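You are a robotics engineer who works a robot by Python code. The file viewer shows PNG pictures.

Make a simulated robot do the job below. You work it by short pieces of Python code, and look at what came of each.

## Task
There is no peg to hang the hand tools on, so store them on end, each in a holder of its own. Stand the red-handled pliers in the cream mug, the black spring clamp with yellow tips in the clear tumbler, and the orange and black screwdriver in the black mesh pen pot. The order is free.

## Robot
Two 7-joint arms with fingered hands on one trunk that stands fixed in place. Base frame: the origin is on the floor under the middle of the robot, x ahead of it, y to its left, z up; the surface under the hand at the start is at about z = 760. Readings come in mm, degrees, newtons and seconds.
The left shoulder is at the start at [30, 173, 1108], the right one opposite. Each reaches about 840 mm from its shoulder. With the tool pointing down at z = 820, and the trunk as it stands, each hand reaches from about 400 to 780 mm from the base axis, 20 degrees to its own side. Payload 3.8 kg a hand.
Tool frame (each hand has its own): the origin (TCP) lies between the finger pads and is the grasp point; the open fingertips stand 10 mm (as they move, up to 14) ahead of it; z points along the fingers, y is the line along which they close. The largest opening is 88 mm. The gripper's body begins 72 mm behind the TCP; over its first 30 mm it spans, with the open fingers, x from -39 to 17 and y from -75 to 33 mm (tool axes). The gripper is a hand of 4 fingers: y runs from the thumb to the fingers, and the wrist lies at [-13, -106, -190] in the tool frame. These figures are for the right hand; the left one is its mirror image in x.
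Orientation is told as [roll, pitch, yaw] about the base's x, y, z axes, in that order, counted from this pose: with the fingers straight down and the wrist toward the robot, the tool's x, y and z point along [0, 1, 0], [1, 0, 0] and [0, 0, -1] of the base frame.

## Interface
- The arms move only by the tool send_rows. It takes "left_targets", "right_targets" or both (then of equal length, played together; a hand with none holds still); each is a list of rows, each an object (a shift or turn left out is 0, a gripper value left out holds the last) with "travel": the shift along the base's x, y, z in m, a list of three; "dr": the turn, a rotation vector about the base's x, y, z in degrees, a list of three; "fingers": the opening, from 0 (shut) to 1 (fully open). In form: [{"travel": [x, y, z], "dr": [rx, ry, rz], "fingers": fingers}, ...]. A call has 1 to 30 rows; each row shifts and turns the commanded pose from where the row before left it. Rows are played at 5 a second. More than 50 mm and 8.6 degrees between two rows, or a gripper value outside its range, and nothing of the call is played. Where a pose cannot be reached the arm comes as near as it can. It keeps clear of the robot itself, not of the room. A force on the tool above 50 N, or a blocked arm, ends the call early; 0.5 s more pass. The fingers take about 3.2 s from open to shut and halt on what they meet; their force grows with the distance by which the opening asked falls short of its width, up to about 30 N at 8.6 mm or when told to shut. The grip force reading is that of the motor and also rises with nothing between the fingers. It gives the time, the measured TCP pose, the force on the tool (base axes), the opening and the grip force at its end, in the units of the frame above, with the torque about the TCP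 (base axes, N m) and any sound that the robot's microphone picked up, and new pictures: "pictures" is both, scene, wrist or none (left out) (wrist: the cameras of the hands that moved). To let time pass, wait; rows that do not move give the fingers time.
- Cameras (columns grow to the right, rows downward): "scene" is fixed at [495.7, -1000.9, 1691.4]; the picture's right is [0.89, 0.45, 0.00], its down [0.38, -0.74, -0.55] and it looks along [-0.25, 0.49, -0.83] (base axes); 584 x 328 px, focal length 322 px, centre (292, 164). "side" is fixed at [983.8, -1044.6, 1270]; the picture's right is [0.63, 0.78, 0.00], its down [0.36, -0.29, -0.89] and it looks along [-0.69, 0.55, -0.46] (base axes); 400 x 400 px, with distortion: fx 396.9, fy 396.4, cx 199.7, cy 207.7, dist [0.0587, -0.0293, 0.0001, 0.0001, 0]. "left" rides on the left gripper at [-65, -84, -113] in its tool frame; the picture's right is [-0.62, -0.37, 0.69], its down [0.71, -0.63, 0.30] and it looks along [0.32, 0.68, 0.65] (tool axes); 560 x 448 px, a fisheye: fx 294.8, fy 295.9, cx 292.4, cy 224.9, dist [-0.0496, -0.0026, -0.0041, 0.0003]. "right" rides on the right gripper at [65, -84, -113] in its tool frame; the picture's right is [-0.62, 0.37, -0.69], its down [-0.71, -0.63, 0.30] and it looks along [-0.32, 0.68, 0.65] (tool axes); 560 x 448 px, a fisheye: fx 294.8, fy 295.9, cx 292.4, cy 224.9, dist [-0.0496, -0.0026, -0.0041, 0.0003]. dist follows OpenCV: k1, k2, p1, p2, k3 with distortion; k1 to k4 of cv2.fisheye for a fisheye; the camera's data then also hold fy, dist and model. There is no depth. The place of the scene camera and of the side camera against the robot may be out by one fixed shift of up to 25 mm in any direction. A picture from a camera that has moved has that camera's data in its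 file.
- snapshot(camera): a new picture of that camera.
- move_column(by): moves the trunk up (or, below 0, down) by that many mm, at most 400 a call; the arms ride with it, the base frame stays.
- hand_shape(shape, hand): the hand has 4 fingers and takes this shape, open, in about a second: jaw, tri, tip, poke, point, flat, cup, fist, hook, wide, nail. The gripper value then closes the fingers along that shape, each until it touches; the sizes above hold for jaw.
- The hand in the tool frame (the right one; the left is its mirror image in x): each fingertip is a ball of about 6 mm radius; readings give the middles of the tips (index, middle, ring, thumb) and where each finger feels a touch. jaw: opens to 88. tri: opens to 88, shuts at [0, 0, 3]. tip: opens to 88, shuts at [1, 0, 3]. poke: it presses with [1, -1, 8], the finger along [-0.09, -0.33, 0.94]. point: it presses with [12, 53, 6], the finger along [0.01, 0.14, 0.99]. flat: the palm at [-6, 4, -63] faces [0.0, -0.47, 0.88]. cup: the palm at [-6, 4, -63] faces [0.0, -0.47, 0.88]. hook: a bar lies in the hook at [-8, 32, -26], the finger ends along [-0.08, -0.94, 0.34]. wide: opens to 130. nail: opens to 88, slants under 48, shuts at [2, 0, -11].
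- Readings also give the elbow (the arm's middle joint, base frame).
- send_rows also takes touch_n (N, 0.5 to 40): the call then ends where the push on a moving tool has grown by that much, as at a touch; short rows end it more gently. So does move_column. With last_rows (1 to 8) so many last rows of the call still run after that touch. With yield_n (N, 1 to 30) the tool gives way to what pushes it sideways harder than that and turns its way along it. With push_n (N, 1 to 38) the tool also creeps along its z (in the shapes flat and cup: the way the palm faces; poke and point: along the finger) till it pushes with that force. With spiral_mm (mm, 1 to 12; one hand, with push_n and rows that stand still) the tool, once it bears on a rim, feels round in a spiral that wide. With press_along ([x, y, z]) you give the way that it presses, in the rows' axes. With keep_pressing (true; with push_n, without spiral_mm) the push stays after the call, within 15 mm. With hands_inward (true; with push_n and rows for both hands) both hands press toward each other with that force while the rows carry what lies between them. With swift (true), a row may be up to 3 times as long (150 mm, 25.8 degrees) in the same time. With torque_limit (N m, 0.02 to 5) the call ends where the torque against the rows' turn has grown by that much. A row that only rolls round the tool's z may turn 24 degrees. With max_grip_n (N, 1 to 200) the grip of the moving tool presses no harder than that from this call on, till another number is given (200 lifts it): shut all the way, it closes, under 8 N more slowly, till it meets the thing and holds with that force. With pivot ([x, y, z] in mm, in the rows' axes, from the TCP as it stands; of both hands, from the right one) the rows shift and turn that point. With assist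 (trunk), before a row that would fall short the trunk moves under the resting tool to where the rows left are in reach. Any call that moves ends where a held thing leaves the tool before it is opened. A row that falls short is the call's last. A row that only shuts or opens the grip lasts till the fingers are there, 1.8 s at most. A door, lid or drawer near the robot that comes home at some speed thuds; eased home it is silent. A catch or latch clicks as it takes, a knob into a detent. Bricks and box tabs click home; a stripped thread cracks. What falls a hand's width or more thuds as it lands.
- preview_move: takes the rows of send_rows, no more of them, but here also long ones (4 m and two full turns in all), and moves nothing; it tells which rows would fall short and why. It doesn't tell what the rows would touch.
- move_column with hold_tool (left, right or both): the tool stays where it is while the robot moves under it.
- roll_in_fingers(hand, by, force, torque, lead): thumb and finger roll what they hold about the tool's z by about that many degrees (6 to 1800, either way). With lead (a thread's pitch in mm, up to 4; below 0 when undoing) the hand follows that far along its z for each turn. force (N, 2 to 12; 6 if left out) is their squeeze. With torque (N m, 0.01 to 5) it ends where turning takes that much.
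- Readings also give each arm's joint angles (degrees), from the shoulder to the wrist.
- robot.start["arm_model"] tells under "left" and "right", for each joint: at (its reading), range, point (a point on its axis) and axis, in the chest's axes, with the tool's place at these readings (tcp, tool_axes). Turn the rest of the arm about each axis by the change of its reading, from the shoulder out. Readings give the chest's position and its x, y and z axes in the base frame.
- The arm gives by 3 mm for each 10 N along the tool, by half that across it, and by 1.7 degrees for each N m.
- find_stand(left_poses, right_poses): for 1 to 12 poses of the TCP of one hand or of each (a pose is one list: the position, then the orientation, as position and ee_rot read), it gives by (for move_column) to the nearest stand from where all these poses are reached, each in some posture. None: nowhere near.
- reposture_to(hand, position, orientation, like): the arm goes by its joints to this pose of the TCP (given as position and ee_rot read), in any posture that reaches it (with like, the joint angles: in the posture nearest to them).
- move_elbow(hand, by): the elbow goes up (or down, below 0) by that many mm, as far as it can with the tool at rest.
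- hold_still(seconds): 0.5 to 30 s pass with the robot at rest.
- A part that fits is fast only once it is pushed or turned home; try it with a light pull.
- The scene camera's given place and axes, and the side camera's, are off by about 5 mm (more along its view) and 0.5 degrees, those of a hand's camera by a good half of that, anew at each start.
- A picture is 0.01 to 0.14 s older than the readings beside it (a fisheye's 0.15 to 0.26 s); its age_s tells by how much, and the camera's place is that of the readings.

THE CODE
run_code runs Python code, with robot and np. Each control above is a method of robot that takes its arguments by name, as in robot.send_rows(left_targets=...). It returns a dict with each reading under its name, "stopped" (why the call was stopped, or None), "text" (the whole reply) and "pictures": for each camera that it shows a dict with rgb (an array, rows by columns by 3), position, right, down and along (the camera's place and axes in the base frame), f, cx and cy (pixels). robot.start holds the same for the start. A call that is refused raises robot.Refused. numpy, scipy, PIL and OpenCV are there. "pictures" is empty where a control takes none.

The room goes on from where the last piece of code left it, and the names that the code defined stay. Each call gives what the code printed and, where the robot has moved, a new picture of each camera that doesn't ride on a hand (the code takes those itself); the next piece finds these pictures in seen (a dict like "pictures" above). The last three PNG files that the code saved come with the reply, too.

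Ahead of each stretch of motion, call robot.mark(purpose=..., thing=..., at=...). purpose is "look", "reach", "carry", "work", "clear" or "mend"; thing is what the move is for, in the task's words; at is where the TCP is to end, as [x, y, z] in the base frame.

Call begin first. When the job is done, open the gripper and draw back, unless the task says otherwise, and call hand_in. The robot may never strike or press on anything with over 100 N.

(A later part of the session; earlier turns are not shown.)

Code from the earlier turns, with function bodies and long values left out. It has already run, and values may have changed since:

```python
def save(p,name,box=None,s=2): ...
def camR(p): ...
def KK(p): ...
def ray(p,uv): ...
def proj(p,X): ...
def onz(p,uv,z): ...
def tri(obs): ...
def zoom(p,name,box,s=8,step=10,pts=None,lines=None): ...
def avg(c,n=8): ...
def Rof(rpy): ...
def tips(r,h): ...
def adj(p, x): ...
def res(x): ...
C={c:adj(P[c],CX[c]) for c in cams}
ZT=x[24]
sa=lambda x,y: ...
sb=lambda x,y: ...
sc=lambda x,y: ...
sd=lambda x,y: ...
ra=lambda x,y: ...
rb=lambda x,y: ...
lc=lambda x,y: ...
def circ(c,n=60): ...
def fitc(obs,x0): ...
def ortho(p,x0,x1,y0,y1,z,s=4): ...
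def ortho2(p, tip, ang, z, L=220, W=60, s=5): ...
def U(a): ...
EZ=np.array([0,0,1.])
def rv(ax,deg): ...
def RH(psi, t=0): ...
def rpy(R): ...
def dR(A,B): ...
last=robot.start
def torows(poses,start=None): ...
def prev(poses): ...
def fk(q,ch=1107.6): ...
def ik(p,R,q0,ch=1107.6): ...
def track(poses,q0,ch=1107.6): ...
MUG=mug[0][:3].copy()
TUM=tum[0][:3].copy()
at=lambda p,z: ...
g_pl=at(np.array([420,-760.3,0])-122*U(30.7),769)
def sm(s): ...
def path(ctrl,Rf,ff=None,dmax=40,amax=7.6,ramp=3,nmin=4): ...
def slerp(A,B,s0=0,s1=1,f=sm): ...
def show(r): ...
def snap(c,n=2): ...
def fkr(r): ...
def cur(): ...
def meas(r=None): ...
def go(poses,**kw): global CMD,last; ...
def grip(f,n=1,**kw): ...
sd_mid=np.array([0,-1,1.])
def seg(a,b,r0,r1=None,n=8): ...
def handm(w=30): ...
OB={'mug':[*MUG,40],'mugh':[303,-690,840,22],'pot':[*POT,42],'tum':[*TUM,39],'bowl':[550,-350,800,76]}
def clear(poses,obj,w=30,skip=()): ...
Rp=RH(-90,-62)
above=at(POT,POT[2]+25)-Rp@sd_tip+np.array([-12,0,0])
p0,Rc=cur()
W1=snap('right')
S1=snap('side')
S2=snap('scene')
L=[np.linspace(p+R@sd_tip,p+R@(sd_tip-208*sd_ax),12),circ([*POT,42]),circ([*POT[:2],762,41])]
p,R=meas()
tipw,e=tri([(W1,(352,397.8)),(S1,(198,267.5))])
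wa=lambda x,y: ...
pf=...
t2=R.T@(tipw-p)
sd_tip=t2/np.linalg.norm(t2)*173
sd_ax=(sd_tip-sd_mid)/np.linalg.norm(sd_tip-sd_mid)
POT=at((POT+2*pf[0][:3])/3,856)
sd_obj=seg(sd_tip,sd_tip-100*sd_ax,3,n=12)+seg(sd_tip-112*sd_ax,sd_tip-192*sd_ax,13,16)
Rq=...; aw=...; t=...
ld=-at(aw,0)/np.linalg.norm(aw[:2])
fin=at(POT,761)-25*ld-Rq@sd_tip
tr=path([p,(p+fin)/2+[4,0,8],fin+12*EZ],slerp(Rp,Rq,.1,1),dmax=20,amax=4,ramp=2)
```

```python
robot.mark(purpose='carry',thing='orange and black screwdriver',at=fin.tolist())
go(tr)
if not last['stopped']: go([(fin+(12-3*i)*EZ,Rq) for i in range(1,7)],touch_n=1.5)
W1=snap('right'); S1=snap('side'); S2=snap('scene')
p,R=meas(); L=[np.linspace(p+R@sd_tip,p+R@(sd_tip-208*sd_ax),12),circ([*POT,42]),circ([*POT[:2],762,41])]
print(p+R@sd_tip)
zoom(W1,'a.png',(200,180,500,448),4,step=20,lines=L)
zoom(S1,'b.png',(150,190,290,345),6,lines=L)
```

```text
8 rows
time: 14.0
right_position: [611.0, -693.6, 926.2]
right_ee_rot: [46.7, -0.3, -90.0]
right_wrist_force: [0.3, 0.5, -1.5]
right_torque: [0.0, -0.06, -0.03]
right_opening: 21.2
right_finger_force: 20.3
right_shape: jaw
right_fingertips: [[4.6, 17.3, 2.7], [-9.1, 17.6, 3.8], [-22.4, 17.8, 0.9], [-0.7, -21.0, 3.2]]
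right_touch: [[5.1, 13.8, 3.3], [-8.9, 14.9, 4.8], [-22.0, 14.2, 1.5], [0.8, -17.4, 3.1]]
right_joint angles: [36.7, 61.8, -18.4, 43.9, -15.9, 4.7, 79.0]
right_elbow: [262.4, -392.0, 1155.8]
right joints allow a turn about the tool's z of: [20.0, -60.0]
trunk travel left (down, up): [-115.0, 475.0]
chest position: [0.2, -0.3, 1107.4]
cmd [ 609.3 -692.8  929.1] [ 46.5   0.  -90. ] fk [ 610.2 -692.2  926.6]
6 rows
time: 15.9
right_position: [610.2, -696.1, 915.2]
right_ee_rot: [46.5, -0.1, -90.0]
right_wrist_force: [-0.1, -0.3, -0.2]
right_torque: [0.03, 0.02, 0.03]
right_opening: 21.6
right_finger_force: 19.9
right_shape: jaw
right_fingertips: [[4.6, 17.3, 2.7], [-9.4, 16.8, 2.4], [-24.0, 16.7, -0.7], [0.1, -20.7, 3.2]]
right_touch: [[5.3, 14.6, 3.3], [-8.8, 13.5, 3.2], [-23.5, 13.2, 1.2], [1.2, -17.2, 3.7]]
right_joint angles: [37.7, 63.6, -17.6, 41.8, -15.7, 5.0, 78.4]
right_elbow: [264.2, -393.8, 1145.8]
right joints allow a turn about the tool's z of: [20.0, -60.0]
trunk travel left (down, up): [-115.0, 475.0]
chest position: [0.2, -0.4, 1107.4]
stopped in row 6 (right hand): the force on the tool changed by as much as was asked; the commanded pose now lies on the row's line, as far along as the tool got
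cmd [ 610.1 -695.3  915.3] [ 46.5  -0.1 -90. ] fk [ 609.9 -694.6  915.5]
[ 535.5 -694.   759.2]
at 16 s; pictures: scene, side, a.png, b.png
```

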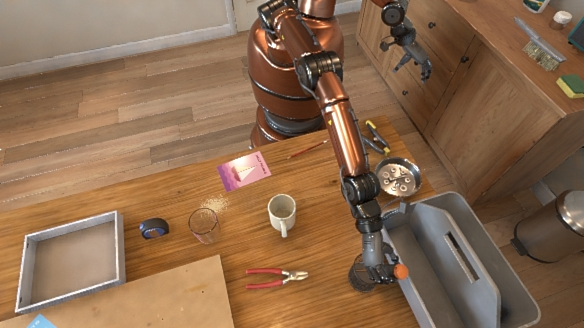

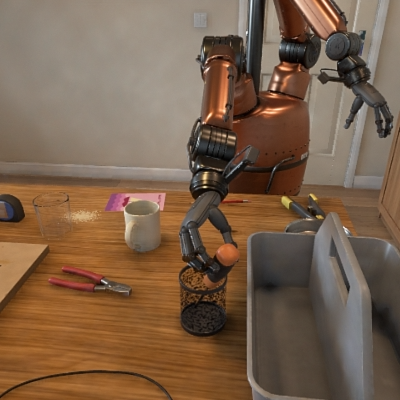

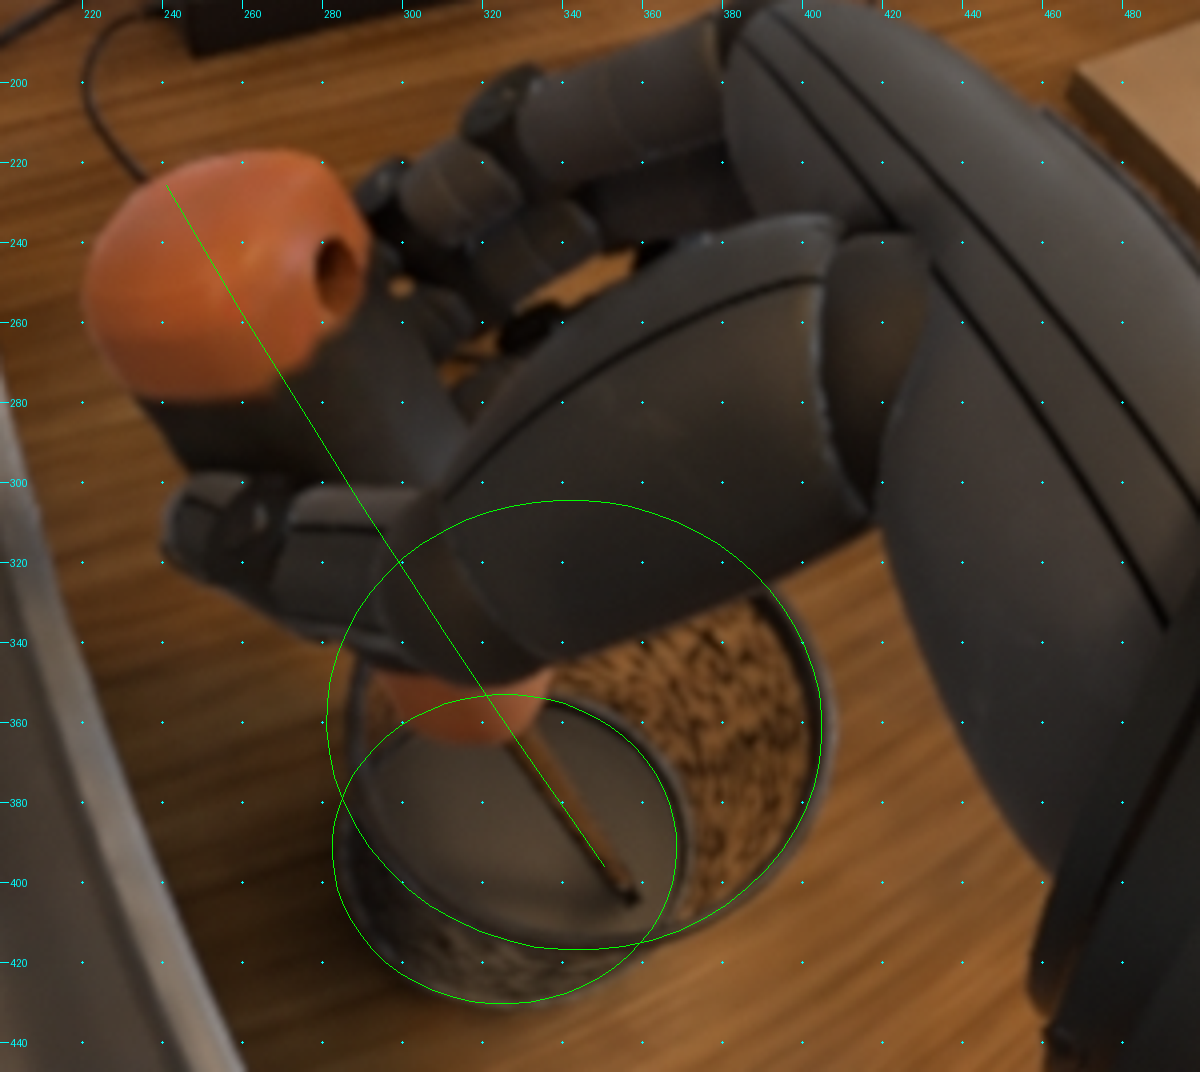

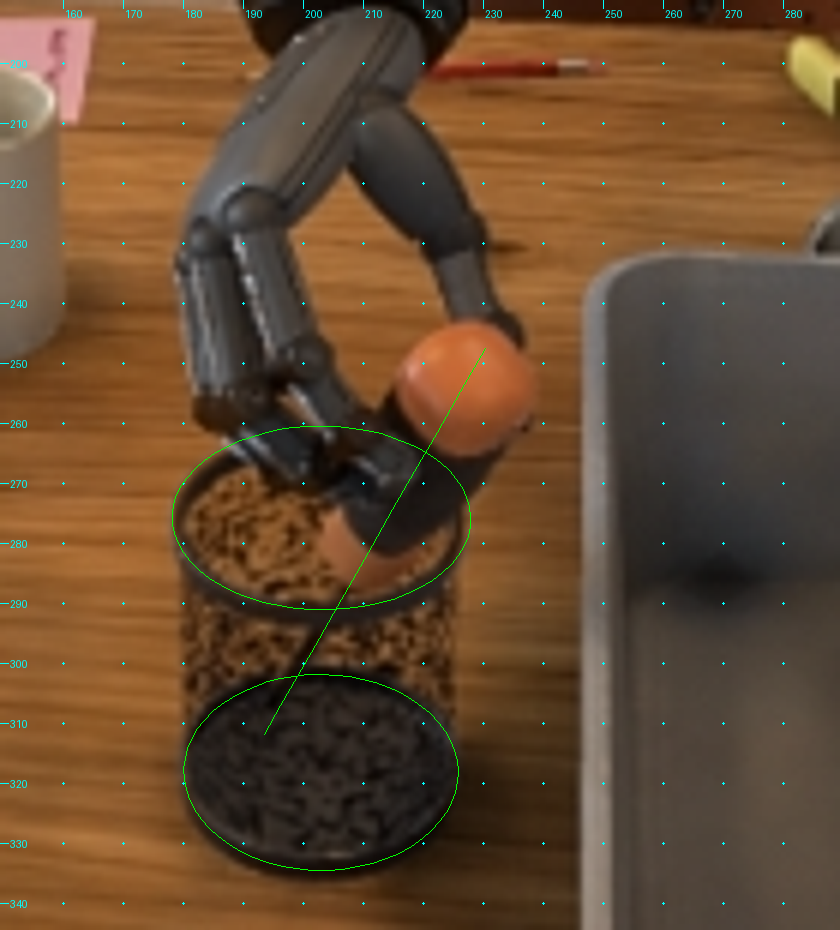

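```python
p,R=cur()
robot.mark(purpose='clear',thing='orange and black screwdriver',at=(p-60*R[:,2]).tolist())
go([(p,R,f) for f in (0.27,0.33,0.42,0.52,0.62)]+[(p-d*R[:,2],R,0.7) for d in (6,20,40,60)])
W1=snap('right'); S1=snap('side'); S2=snap('scene')
zoom(W1,'a.png',(200,180,500,448),4,step=20)
zoom(S1,'b.png',(150,190,290,345),6,lines=L)
```

```text
9 rows
time: 19.2
right_position: [569.1, -695.3, 954.0]
right_ee_rot: [46.6, -0.1, -90.1]
right_wrist_force: [0.8, -0.3, -1.1]
right_torque: [0.0, 0.0, 0.0]
right_opening: 63.8
right_finger_force: 0.0
right_shape: jaw
right_fingertips: [[5.8, 35.9, 2.4], [-9.9, 35.9, 3.2], [-24.0, 37.3, 0.0], [0.0, -37.3, 3.5]]
right_joint angles: [37.2, 50.5, -17.4, 60.5, -16.7, -1.4, 76.4]
right_elbow: [236.7, -393.5, 1215.4]
right joints allow a turn about the tool's z of: [40.0, -80.0]
trunk travel left (down, up): [-115.0, 475.0]
chest position: [0.3, -0.3, 1107.4]
cmd [ 566.5 -695.3  956.6] [ 46.5  -0.1 -90. ] fk [ 567.4 -695.1  956.5]
at 19 s; pictures: scene, side, a.png, b.png
```

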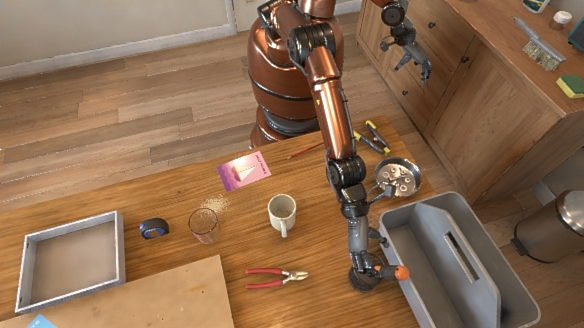

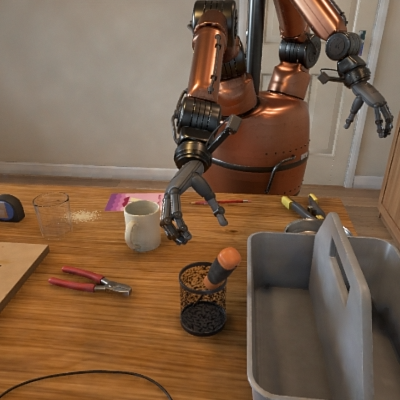

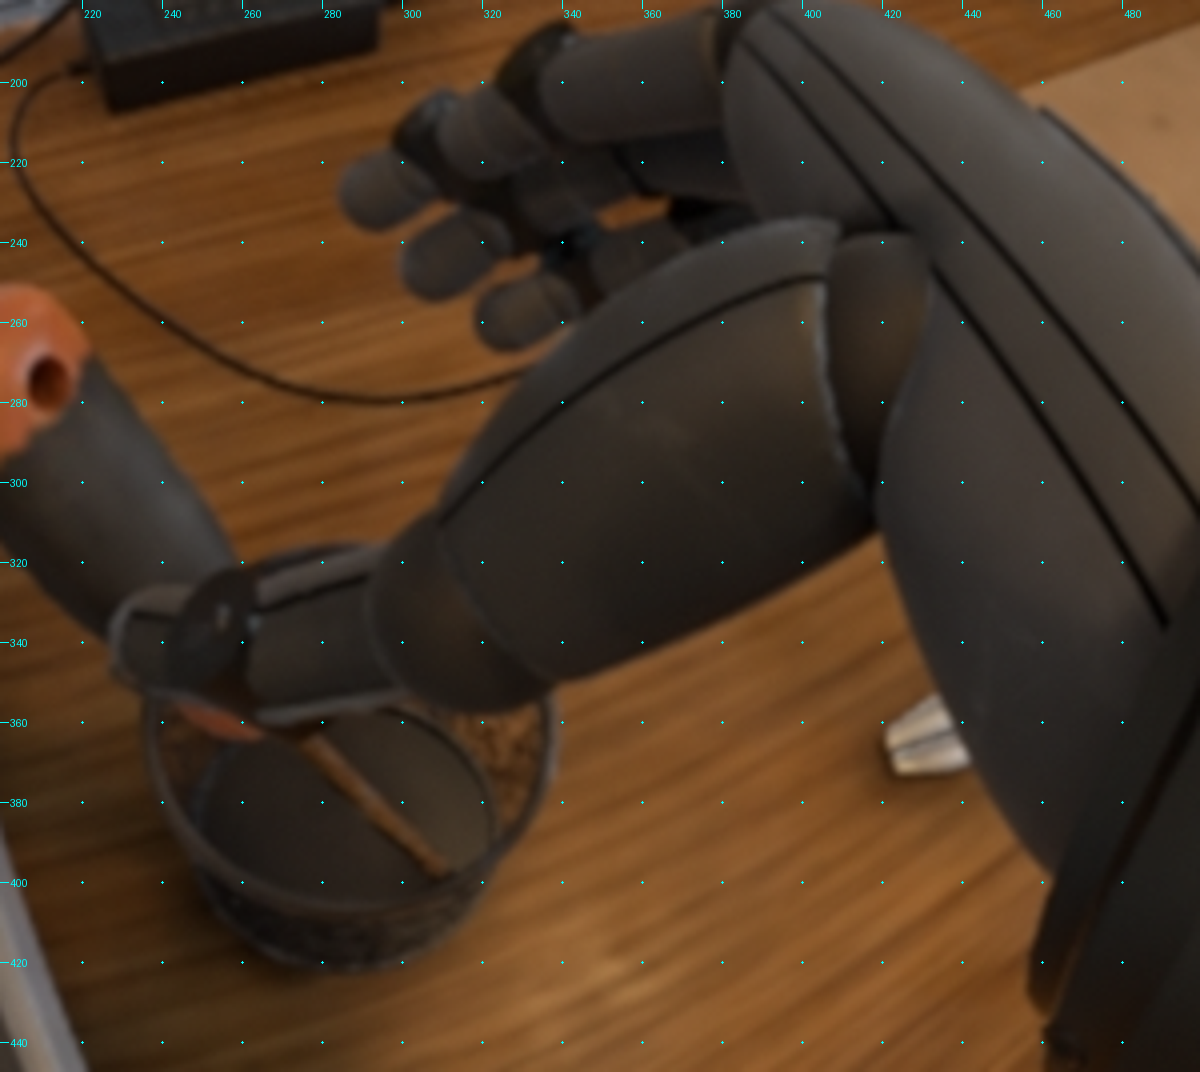

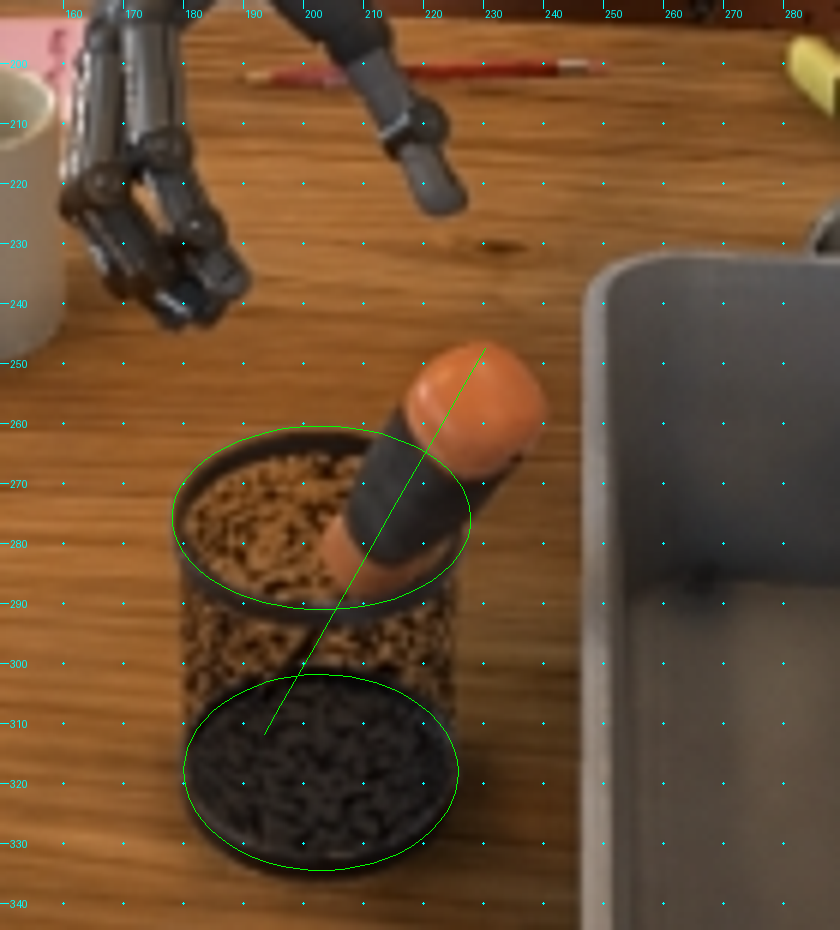

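```python
CMD=[meas()[0],cur()[1]]
OB['sd']=[615,-695,945,35]
seq3=[(g_pl+120*EZ,RH(-59.3,0)),(g_pl+50*EZ,RH(-59.3,0)),(g_pl,RH(-59.3,0)),(g_pl+100*EZ,RH(-59.3,0)),(at(MUG,1000),RH(-55,85)),(at(MUG,885),RH(-55,75))]
for ch in (0,-50,-80):
    print(ch); q=track(seq3,last['right_joint angles'],1107.6+ch)
prev(seq3)
print(robot.find_stand(right_poses=[[*p,*rpy(R)] for p,R in seq3[:3]])['text'])
print(robot.find_stand(right_poses=[[*p,*rpy(R)] for p,R in seq3[2:3]])['text'])
print(robot.find_stand(right_poses=[[*p,*rpy(R)] for p,R in seq3[4:]])['text'])
print('board edge',onz(C['scene'],(219.3,254),776),onz(C['scene'],(228.5,299),776))
```

```text
0
[ 315. -823.  889.] [ 76.  56.  25.  40. -33.  32.   2.] err 0.0 0.0 elbow [ 112. -483. 1156.] wrist [ 250. -738. 1079.]
[ 315. -823.  819.] [ 76.  66.  25.  33. -34.  29.   0.] err 0.0 0.0 elbow [ 121. -484. 1103.] wrist [ 250. -738. 1009.]
[ 315. -823.  769.] [ 73.  79.  29.  15. -32.  33.  -8.] err 0.3 0.3 elbow [ 141. -469. 1035.] wrist [ 250. -738.  959.]
[ 315. -823.  869.] [ 76.  59.  25.  39. -33.  31.   2.] err 0.0 0.0 elbow [ 115. -484. 1143.] wrist [ 250. -738. 1059.]
[ 277. -641. 1000.] [  5.  50. -49. 103. -97.  62.  72.] err 0.0 0.1 elbow [ 288. -285. 1268.] wrist [ 370. -446. 1029.]
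[ 277. -641.  885.] [ 14.  60. -43.  97. -96.  56.  85.] err 0.0 0.0 elbow [ 309. -308. 1204.] wrist [ 364. -451.  946.]
-50
[ 315. -823.  889.] [ 76.  52.  25.  40. -30.  37.   1.] err 0.0 0.0 elbow [ 112. -478. 1133.] wrist [ 250. -738. 1079.]
[ 315. -823.  819.] [ 76.  59.  24.  39. -31.  31.   1.] err 0.0 0.0 elbow [ 116. -484. 1094.] wrist [ 250. -738. 1009.]
[ 315. -823.  769.] [ 75.  66.  24.  33. -31.  29.  -0.] err 0.0 0.0 elbow [ 122. -484. 1054.] wrist [ 250. -738.  959.]
[ 315. -823.  869.] [ 76.  53.  24.  41. -31.  35.   1.] err 0.0 0.0 elbow [ 112. -480. 1124.] wrist [ 250. -738. 1059.]
[ 277. -641. 1000.] [  18.   34.  -26.  104. -107.   77.   62.] err 0.0 0.0 elbow [ 222. -333. 1264.] wrist [ 370. -446. 1029.]
[ 277. -641.  885.] [  25.   45.  -23.  101. -106.   70.   77.] err 0.0 0.0 elbow [ 252. -355. 1208.] wrist [ 364. -451.  946.]
-80
[ 315. -823.  889.] [ 75.  49.  24.  39. -28.  40.   0.] err 0.0 0.0 elbow [ 113. -474. 1116.] wrist [ 250. -738. 1079.]
[ 315. -823.  819.] [ 75.  55.  23.  40. -29.  33.   1.] err 0.0 0.0 elbow [ 114. -481. 1083.] wrist [ 250. -738. 1009.]
[ 315. -823.  769.] [ 75.  61.  22.  37. -30.  29.   0.] err 0.0 0.0 elbow [ 119. -484. 1050.] wrist [ 250. -738.  959.]
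[ 315. -823.  869.] [ 75.  51.  24.  40. -29.  37.   1.] err 0.0 0.0 elbow [ 112. -476. 1108.] wrist [ 250. -738. 1059.]
[ 277. -641. 1000.] [  22.   29.  -19.  104. -108.   80.   57.] err 0.0 0.0 elbow [ 198. -340. 1250.] wrist [ 370. -446. 1029.]
[ 277. -641.  885.] [  28.   40.  -17.  103. -108.   73.   73.] err 0.0 0.0 elbow [ 230. -363. 1199.] wrist [ 364. -451.  946.]
every row is in reach
right fingertips at the last pose, as now bent (base frame): [[295.0, -670.0, 879.0], [291.0, -673.0, 894.0], [292.0, -674.0, 908.0], [252.0, -611.0, 884.0]]
by: None
by: None
by: 0.0
board edge [ 169.2 -824.9  776. ] [ 259.9 -915.7  776. ]
at 19 s; pictures: scene, side
```

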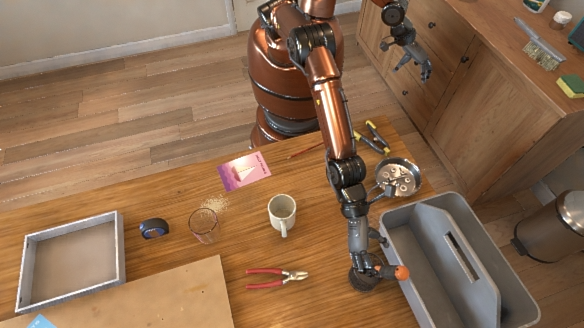

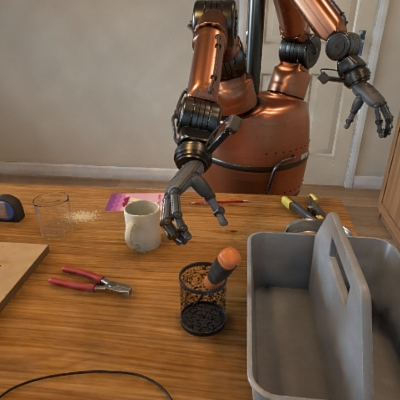

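```python
Rpl=RH(-59.3,-3)
p0,Rc=cur(); pre=g_pl+105*EZ
tr=path([p0,p0+[-45,0,25],at(pre+[50,10,0],960),pre],slerp(Rc,Rpl,.05,.9),lambda s:0.82)
clear(tr,None,42); clear([(g_pl,Rpl)],None,42)
robot.mark(purpose='reach',thing='red-handled pliers',at=g_pl.tolist())
go(tr)
if not last['stopped']:
    last=robot.move_column(by=-60); show(last); CMD=[meas()[0],Rpl]; print(CMD[0])
W1=snap('right'); S1=snap('side'); S2=snap('scene')
PLP=np.array([[420,-760.3,769.7],[381.6,-783.2,770.7],[259.5,-831.3,765.1],[280.6,-866.9,764.5],[351.2,-785.1,766.2],[364.6,-808.6,766.9]])
zoom(W1,'a.png',(40,100,420,448),3,step=20,pts=np.r_[tips(last,'right'),PLP])
zoom(S1,'b.png',(20,160,180,320),7,pts=tips(last,'right'))
```

```text
hand {'table': (106, 11), 'mug': (101, 11), 'mugh': (74, 11), 'pot': (81, 0), 'tum': (150, 11), 'bowl': (271, 0), 'sd': (29, 0), 'caddy': (87, 0)}
hand {'table': (1, 0), 'mug': (38, 0), 'mugh': (25, 0), 'pot': (179, 0), 'tum': (96, 0), 'bowl': (346, 0), 'sd': (236, 0), 'caddy': (241, 0)}
12 rows
time: 22.1
right_position: [314.4, -822.0, 875.1]
right_ee_rot: [3.0, 0.2, -59.1]
right_wrist_force: [0.5, 0.2, -0.2]
right_torque: [0.0, 0.01, 0.0]
right_opening: 75.3
right_finger_force: 0.0
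right_shape: jaw
right_fingertips: [[4.8, 41.8, 3.8], [-10.1, 42.3, 4.1], [-23.6, 41.7, 0.2], [-0.4, -43.7, 3.1]]
right_joint angles: [78.8, 59.3, 31.1, 38.2, -33.9, 32.8, 0.3]
right_elbow: [103.9, -485.9, 1139.8]
right joints allow a turn about the tool's z of: [40.0, -10.0]
trunk travel left (down, up): [-115.0, 475.0]
chest position: [0.1, -0.4, 1107.4]
cmd [ 315.1 -822.6  874. ] [  3.    0.  -59.3] fk [ 312.8 -822.4  874.6]
time: 23.4
right_position: [314.4, -823.3, 815.2]
right_ee_rot: [3.0, 0.1, -59.1]
right_wrist_force: [0.0, 0.0, 0.3]
right_torque: [-0.02, 0.04, 0.0]
right_opening: 75.3
right_finger_force: 0.1
right_shape: jaw
right_fingertips: [[4.8, 41.8, 3.8], [-10.1, 42.3, 4.1], [-23.6, 41.7, 0.2], [-0.4, -43.7, 3.1]]
right_joint angles: [79.4, 59.6, 33.3, 38.1, -36.6, 33.2, 1.2]
right_elbow: [100.5, -491.0, 1078.6]
trunk travel left (down, up): [-55.0, 535.0]
chest position: [1.9, 0.6, 1047.9]
[ 313.6 -823.2  815.6]
at 23 s; pictures: scene, side, a.png, b.png
```

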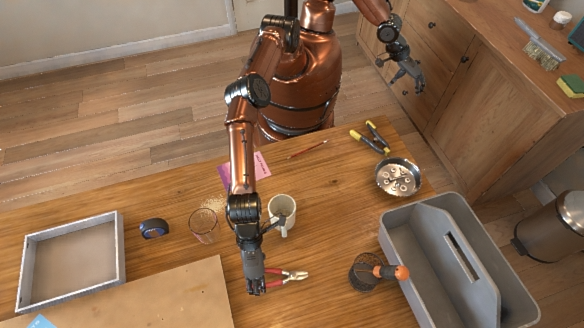

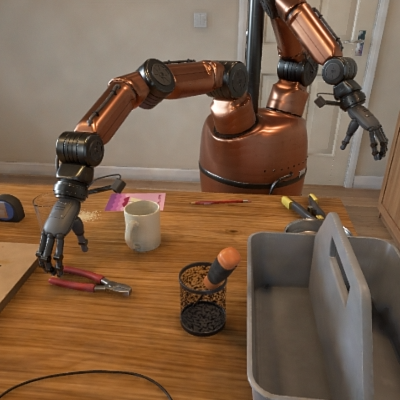

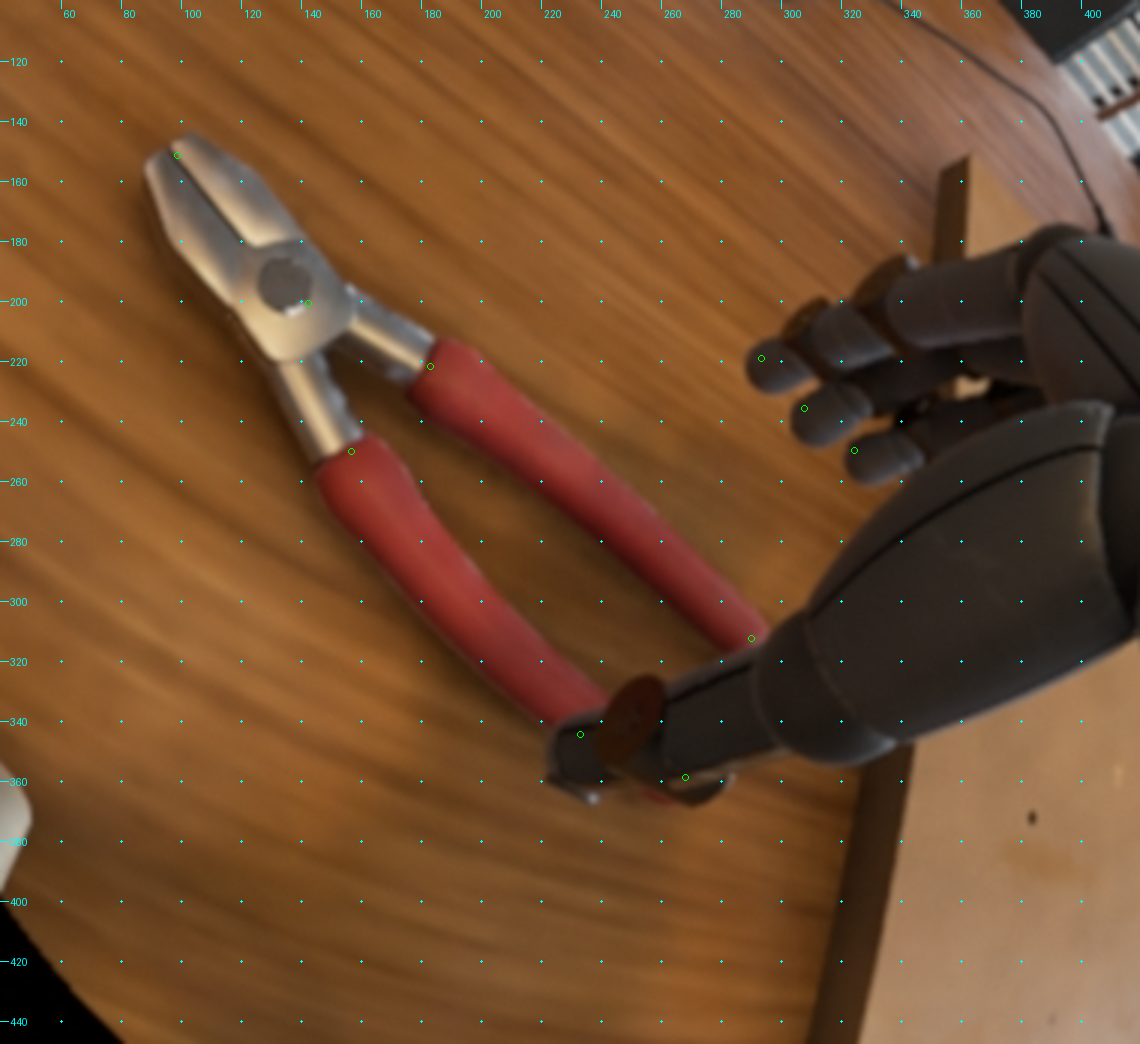

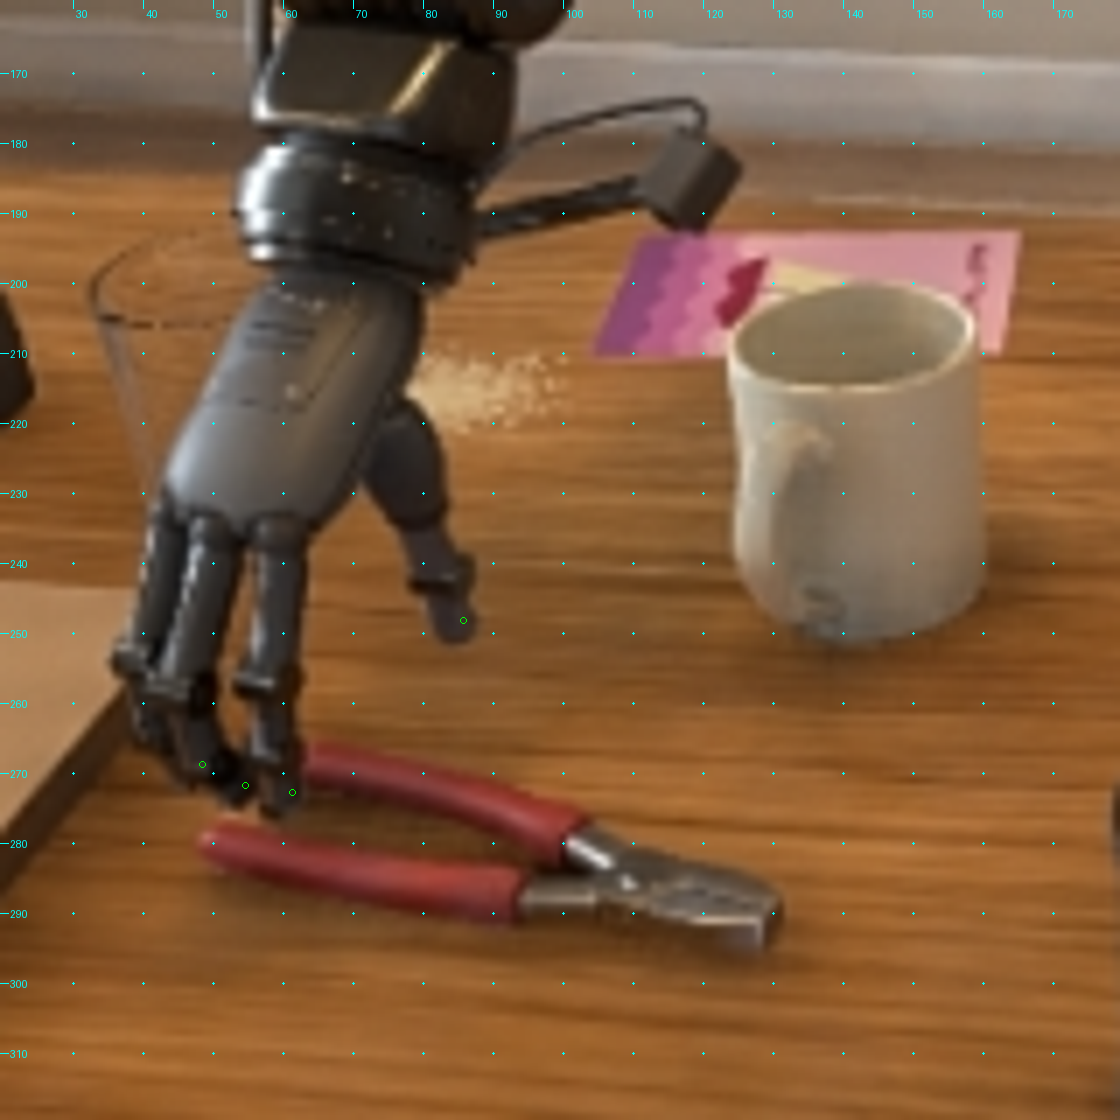

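```python
w3=lambda x,y:(x/3+39.5,y/3+99.5)
print('tip',onz(W1,w3(167,146),770),'pivot',onz(W1,w3(285,285),772),'near',onz(W1,w3(455,600),766),'far',onz(W1,w3(595,490),766))
g_pl=at(np.array([420.5,-760.8,0])-111*U(30.7),768)
Rpl2=RH(-59.3,1)
p0,Rc=cur()
robot.mark(purpose='reach',thing='red-handled pliers',at=g_pl.tolist())
go(path([p0,at(g_pl,800),at(g_pl,774)],slerp(Rc,Rpl2,0,.7),dmax=16,ramp=2))
go([(at(g_pl,774-1.5*i),Rpl2) for i in range(1,8)],touch_n=1.5)
W1=snap('right'); S1=snap('side')
zoom(W1,'a.png',(40,60,420,408),3,step=20,pts=np.r_[tips(last,'right'),PLP])
zoom(S1,'b.png',(20,180,180,320),7,pts=tips(last,'right'))
print(tips(last,'right'))
```

```text
tip [ 422.4 -758.   770. ] pivot [ 385.8 -778.6  772. ] near [ 317.  -795.8  766. ] far [ 328.8 -838.7  766. ]
4 rows
time: 24.6
right_position: [325.3, -817.3, 774.4]
right_ee_rot: [-1.0, 0.0, -59.2]
right_wrist_force: [1.1, -1.2, 0.3]
right_torque: [0.01, -0.02, 0.02]
right_opening: 75.3
right_finger_force: 0.1
right_shape: jaw
right_fingertips: [[4.8, 41.8, 3.8], [-10.1, 42.3, 4.1], [-23.6, 41.7, 0.2], [-0.4, -43.7, 3.1]]
right_joint angles: [75.2, 63.4, 26.9, 36.7, -40.1, 29.5, 5.9]
right_elbow: [124.2, -482.1, 1057.1]
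right joints allow a turn about the tool's z of: [40.0, -10.0]
trunk travel left (down, up): [-55.0, 535.0]
chest position: [2.0, 0.3, 1047.8]
cmd [ 325.1 -817.5  774. ] [ -1.    0.  -59.3] fk [ 324.2 -817.8  774.7]
7 rows
time: 25.9
right_position: [326.6, -816.3, 770.7]
right_ee_rot: [-1.1, 0.1, -59.2]
right_wrist_force: [-0.2, -0.3, 1.7]
right_torque: [-0.03, 0.01, 0.01]
right_opening: 74.9
right_finger_force: 0.0
right_shape: jaw
right_fingertips: [[4.8, 41.8, 3.8], [-8.2, 42.4, 2.2], [-23.6, 41.7, 0.2], [-0.4, -43.7, 3.1]]
right_touch: [-, [-5.8, 43.4, 10.4], -, -]
right_joint angles: [75.0, 63.8, 26.6, 36.6, -40.1, 29.0, 6.2]
right_elbow: [125.5, -483.9, 1056.3]
right joints allow a turn about the tool's z of: [40.0, -10.0]
trunk travel left (down, up): [-55.0, 535.0]
chest position: [1.9, 0.5, 1047.8]
stopped in row 4 (right hand): the force on the tool changed by as much as was asked; the commanded pose now lies on the row's line, as far along as the tool got
cmd [ 326.2 -816.8  770.9] [ -1.1   0.  -59.2] fk [ 325.8 -817.2  771. ]
[[ 352.1 -849.8  766.7]
 [ 341.2 -856.9  768.6]
 [ 327.7 -864.2  770.9]
 [ 303.8 -779.   767.7]]
at 26 s; pictures: scene, side, a.png, b.png
```

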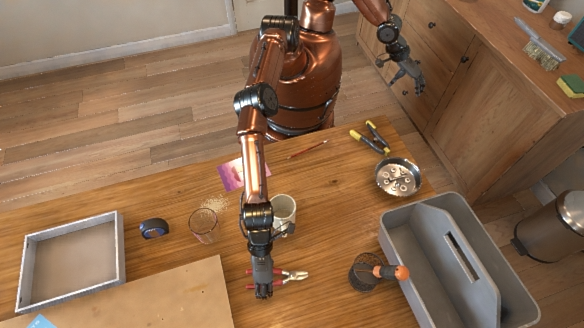

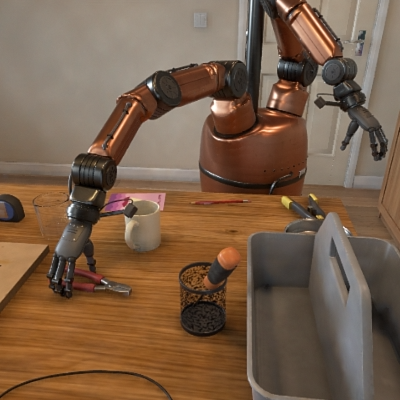

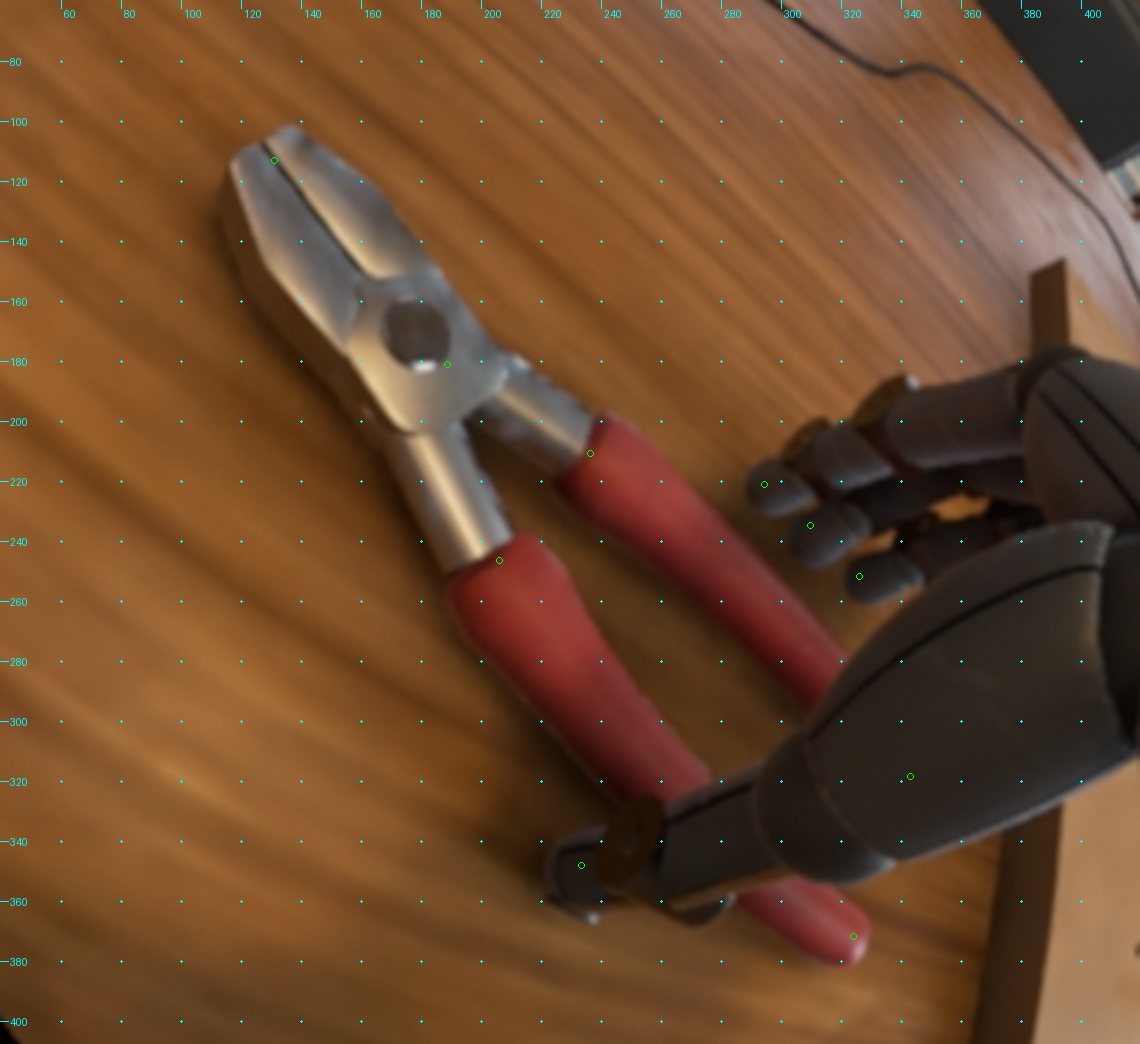

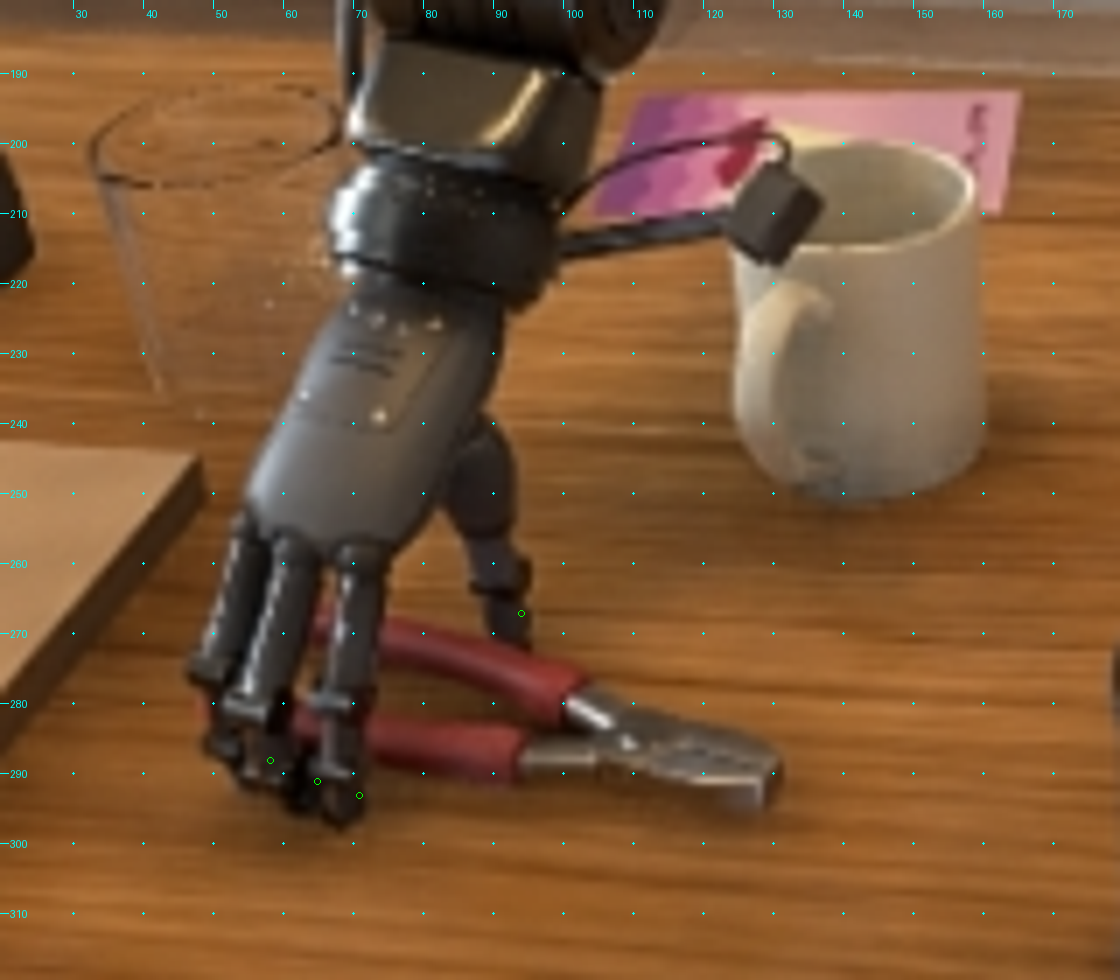

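```python
ZT=760
grip(0,2,max_grip_n=30)
Wg=snap('right'); pg,Rg=meas()
zoom(Wg,'a.png',(40,60,420,408),3,step=20,pts=np.r_[tips(last,'right'),PLP])
```

```text
2 rows
time: 28.4
right_position: [325.8, -816.8, 769.7]
right_ee_rot: [-1.1, 0.0, -59.0]
right_wrist_force: [0.3, -0.2, 0.5]
right_mean force: [0.52, -0.46, 0.86]
right_torque: [-0.08, -0.02, 0.03]
right_opening: 40.5
right_finger_force: 30.3
right_shape: jaw
right_fingertips: [[3.6, 25.5, 2.9], [-9.2, 25.9, 2.5], [-22.9, 25.3, -0.2], [1.0, -33.6, 2.8]]
right_touch: [[4.7, 22.8, 3.0], [-9.2, 22.6, 1.9], [-22.5, 22.1, 1.1], [1.4, -30.5, 2.4]]
right_joint angles: [75.2, 63.5, 26.4, 37.4, -40.2, 28.6, 6.4]
right_elbow: [122.4, -484.9, 1057.6]
right joints allow a turn about the tool's z of: [40.0, -10.0]
trunk travel left (down, up): [-55.0, 535.0]
chest position: [2.0, 0.5, 1047.8]
cmd [ 326.2 -816.8  770.9] [ -1.1   0.  -59.2] fk [ 324.3 -816.5  770. ]
at 28 s; pictures: scene, side, a.png
```

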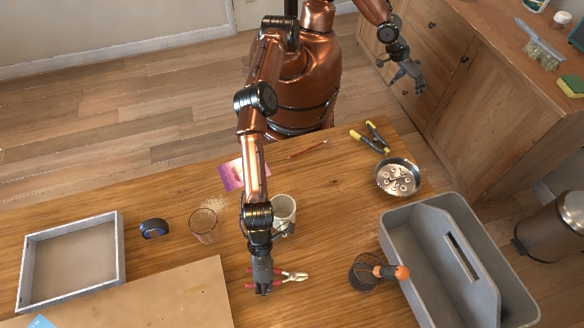

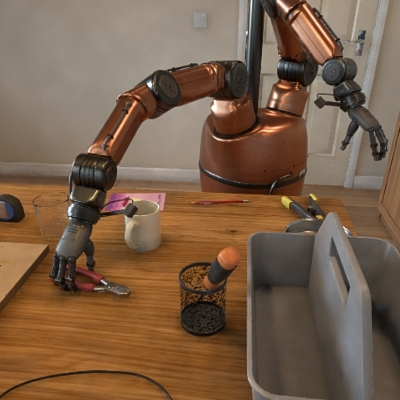

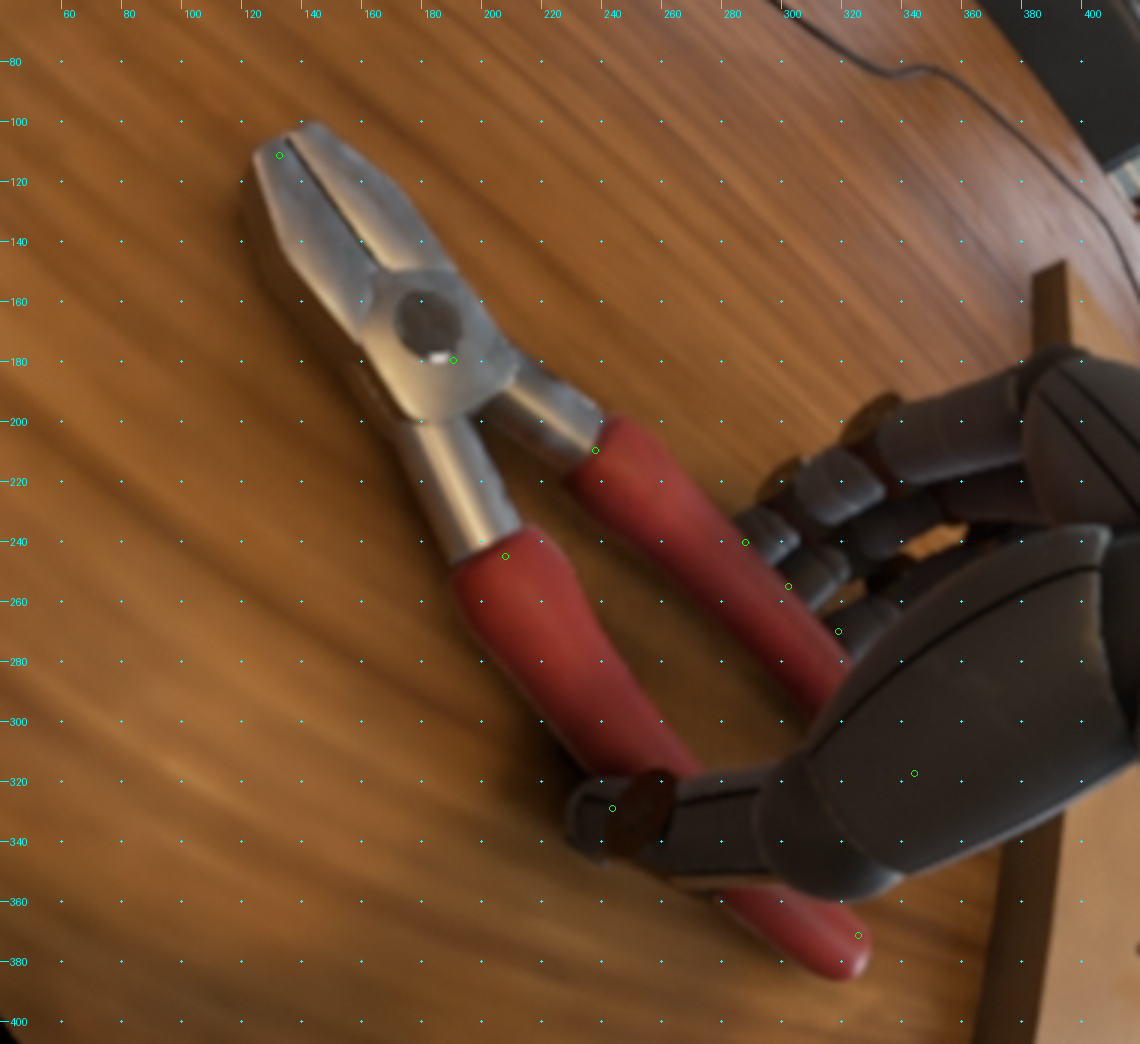

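```python
w4=lambda x,y:(x/3+39.5,y/3+59.5)
pl_tip0=Rg.T@(onz(Wg,w4(286,137),773)-6*EZ-pg); print(pl_tip0)
CMD=[pg,Rpl2]
robot.mark(purpose='carry',thing='red-handled pliers',at=[275,-643,875])
go([(pg+d*EZ,RH(-59.3,t)) for d,t in ((5,1),(14,1),(27,2),(42,4))])
W1=snap('right'); S1=snap('side')
p,R=meas()
zoom(W1,'a.png',(40,60,420,408),3,step=20,pts=np.r_[tips(last,'right'),[p+R@(pl_tip0-[0,0,6])]])
zoom(S1,'b.png',(20,160,180,320),7,pts=np.r_[tips(last,'right'),[p+R@pl_tip0]])
```

```text
[111.5   1.2   0.7]
4 rows
time: 29.6
right_position: [325.0, -817.4, 810.8]
right_ee_rot: [-3.8, 0.0, -59.2]
right_wrist_force: [-0.2, 0.5, -2.0]
right_torque: [-0.02, 0.02, -0.01]
right_opening: 39.8
right_finger_force: 30.2
right_shape: jaw
right_fingertips: [[3.6, 24.1, 2.9], [-9.2, 25.9, 2.5], [-22.9, 25.3, -0.2], [1.0, -33.6, 2.8]]
right_touch: [[4.0, 21.7, 3.2], [-9.3, 22.2, 1.6], [-23.1, 22.0, 1.2], [1.4, -31.7, 1.5]]
right_joint angles: [73.7, 57.4, 23.2, 41.6, -41.2, 30.3, 9.7]
right_elbow: [124.1, -478.3, 1089.7]
right joints allow a turn about the tool's z of: [40.0, -20.0]
trunk travel left (down, up): [-55.0, 535.0]
chest position: [2.1, 0.4, 1047.8]
cmd [ 325.1 -816.6  811.9] [ -4.    0.  -59.3] fk [ 325.2 -817.1  812.1]
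at 30 s; pictures: scene, side, a.png, b.png
```

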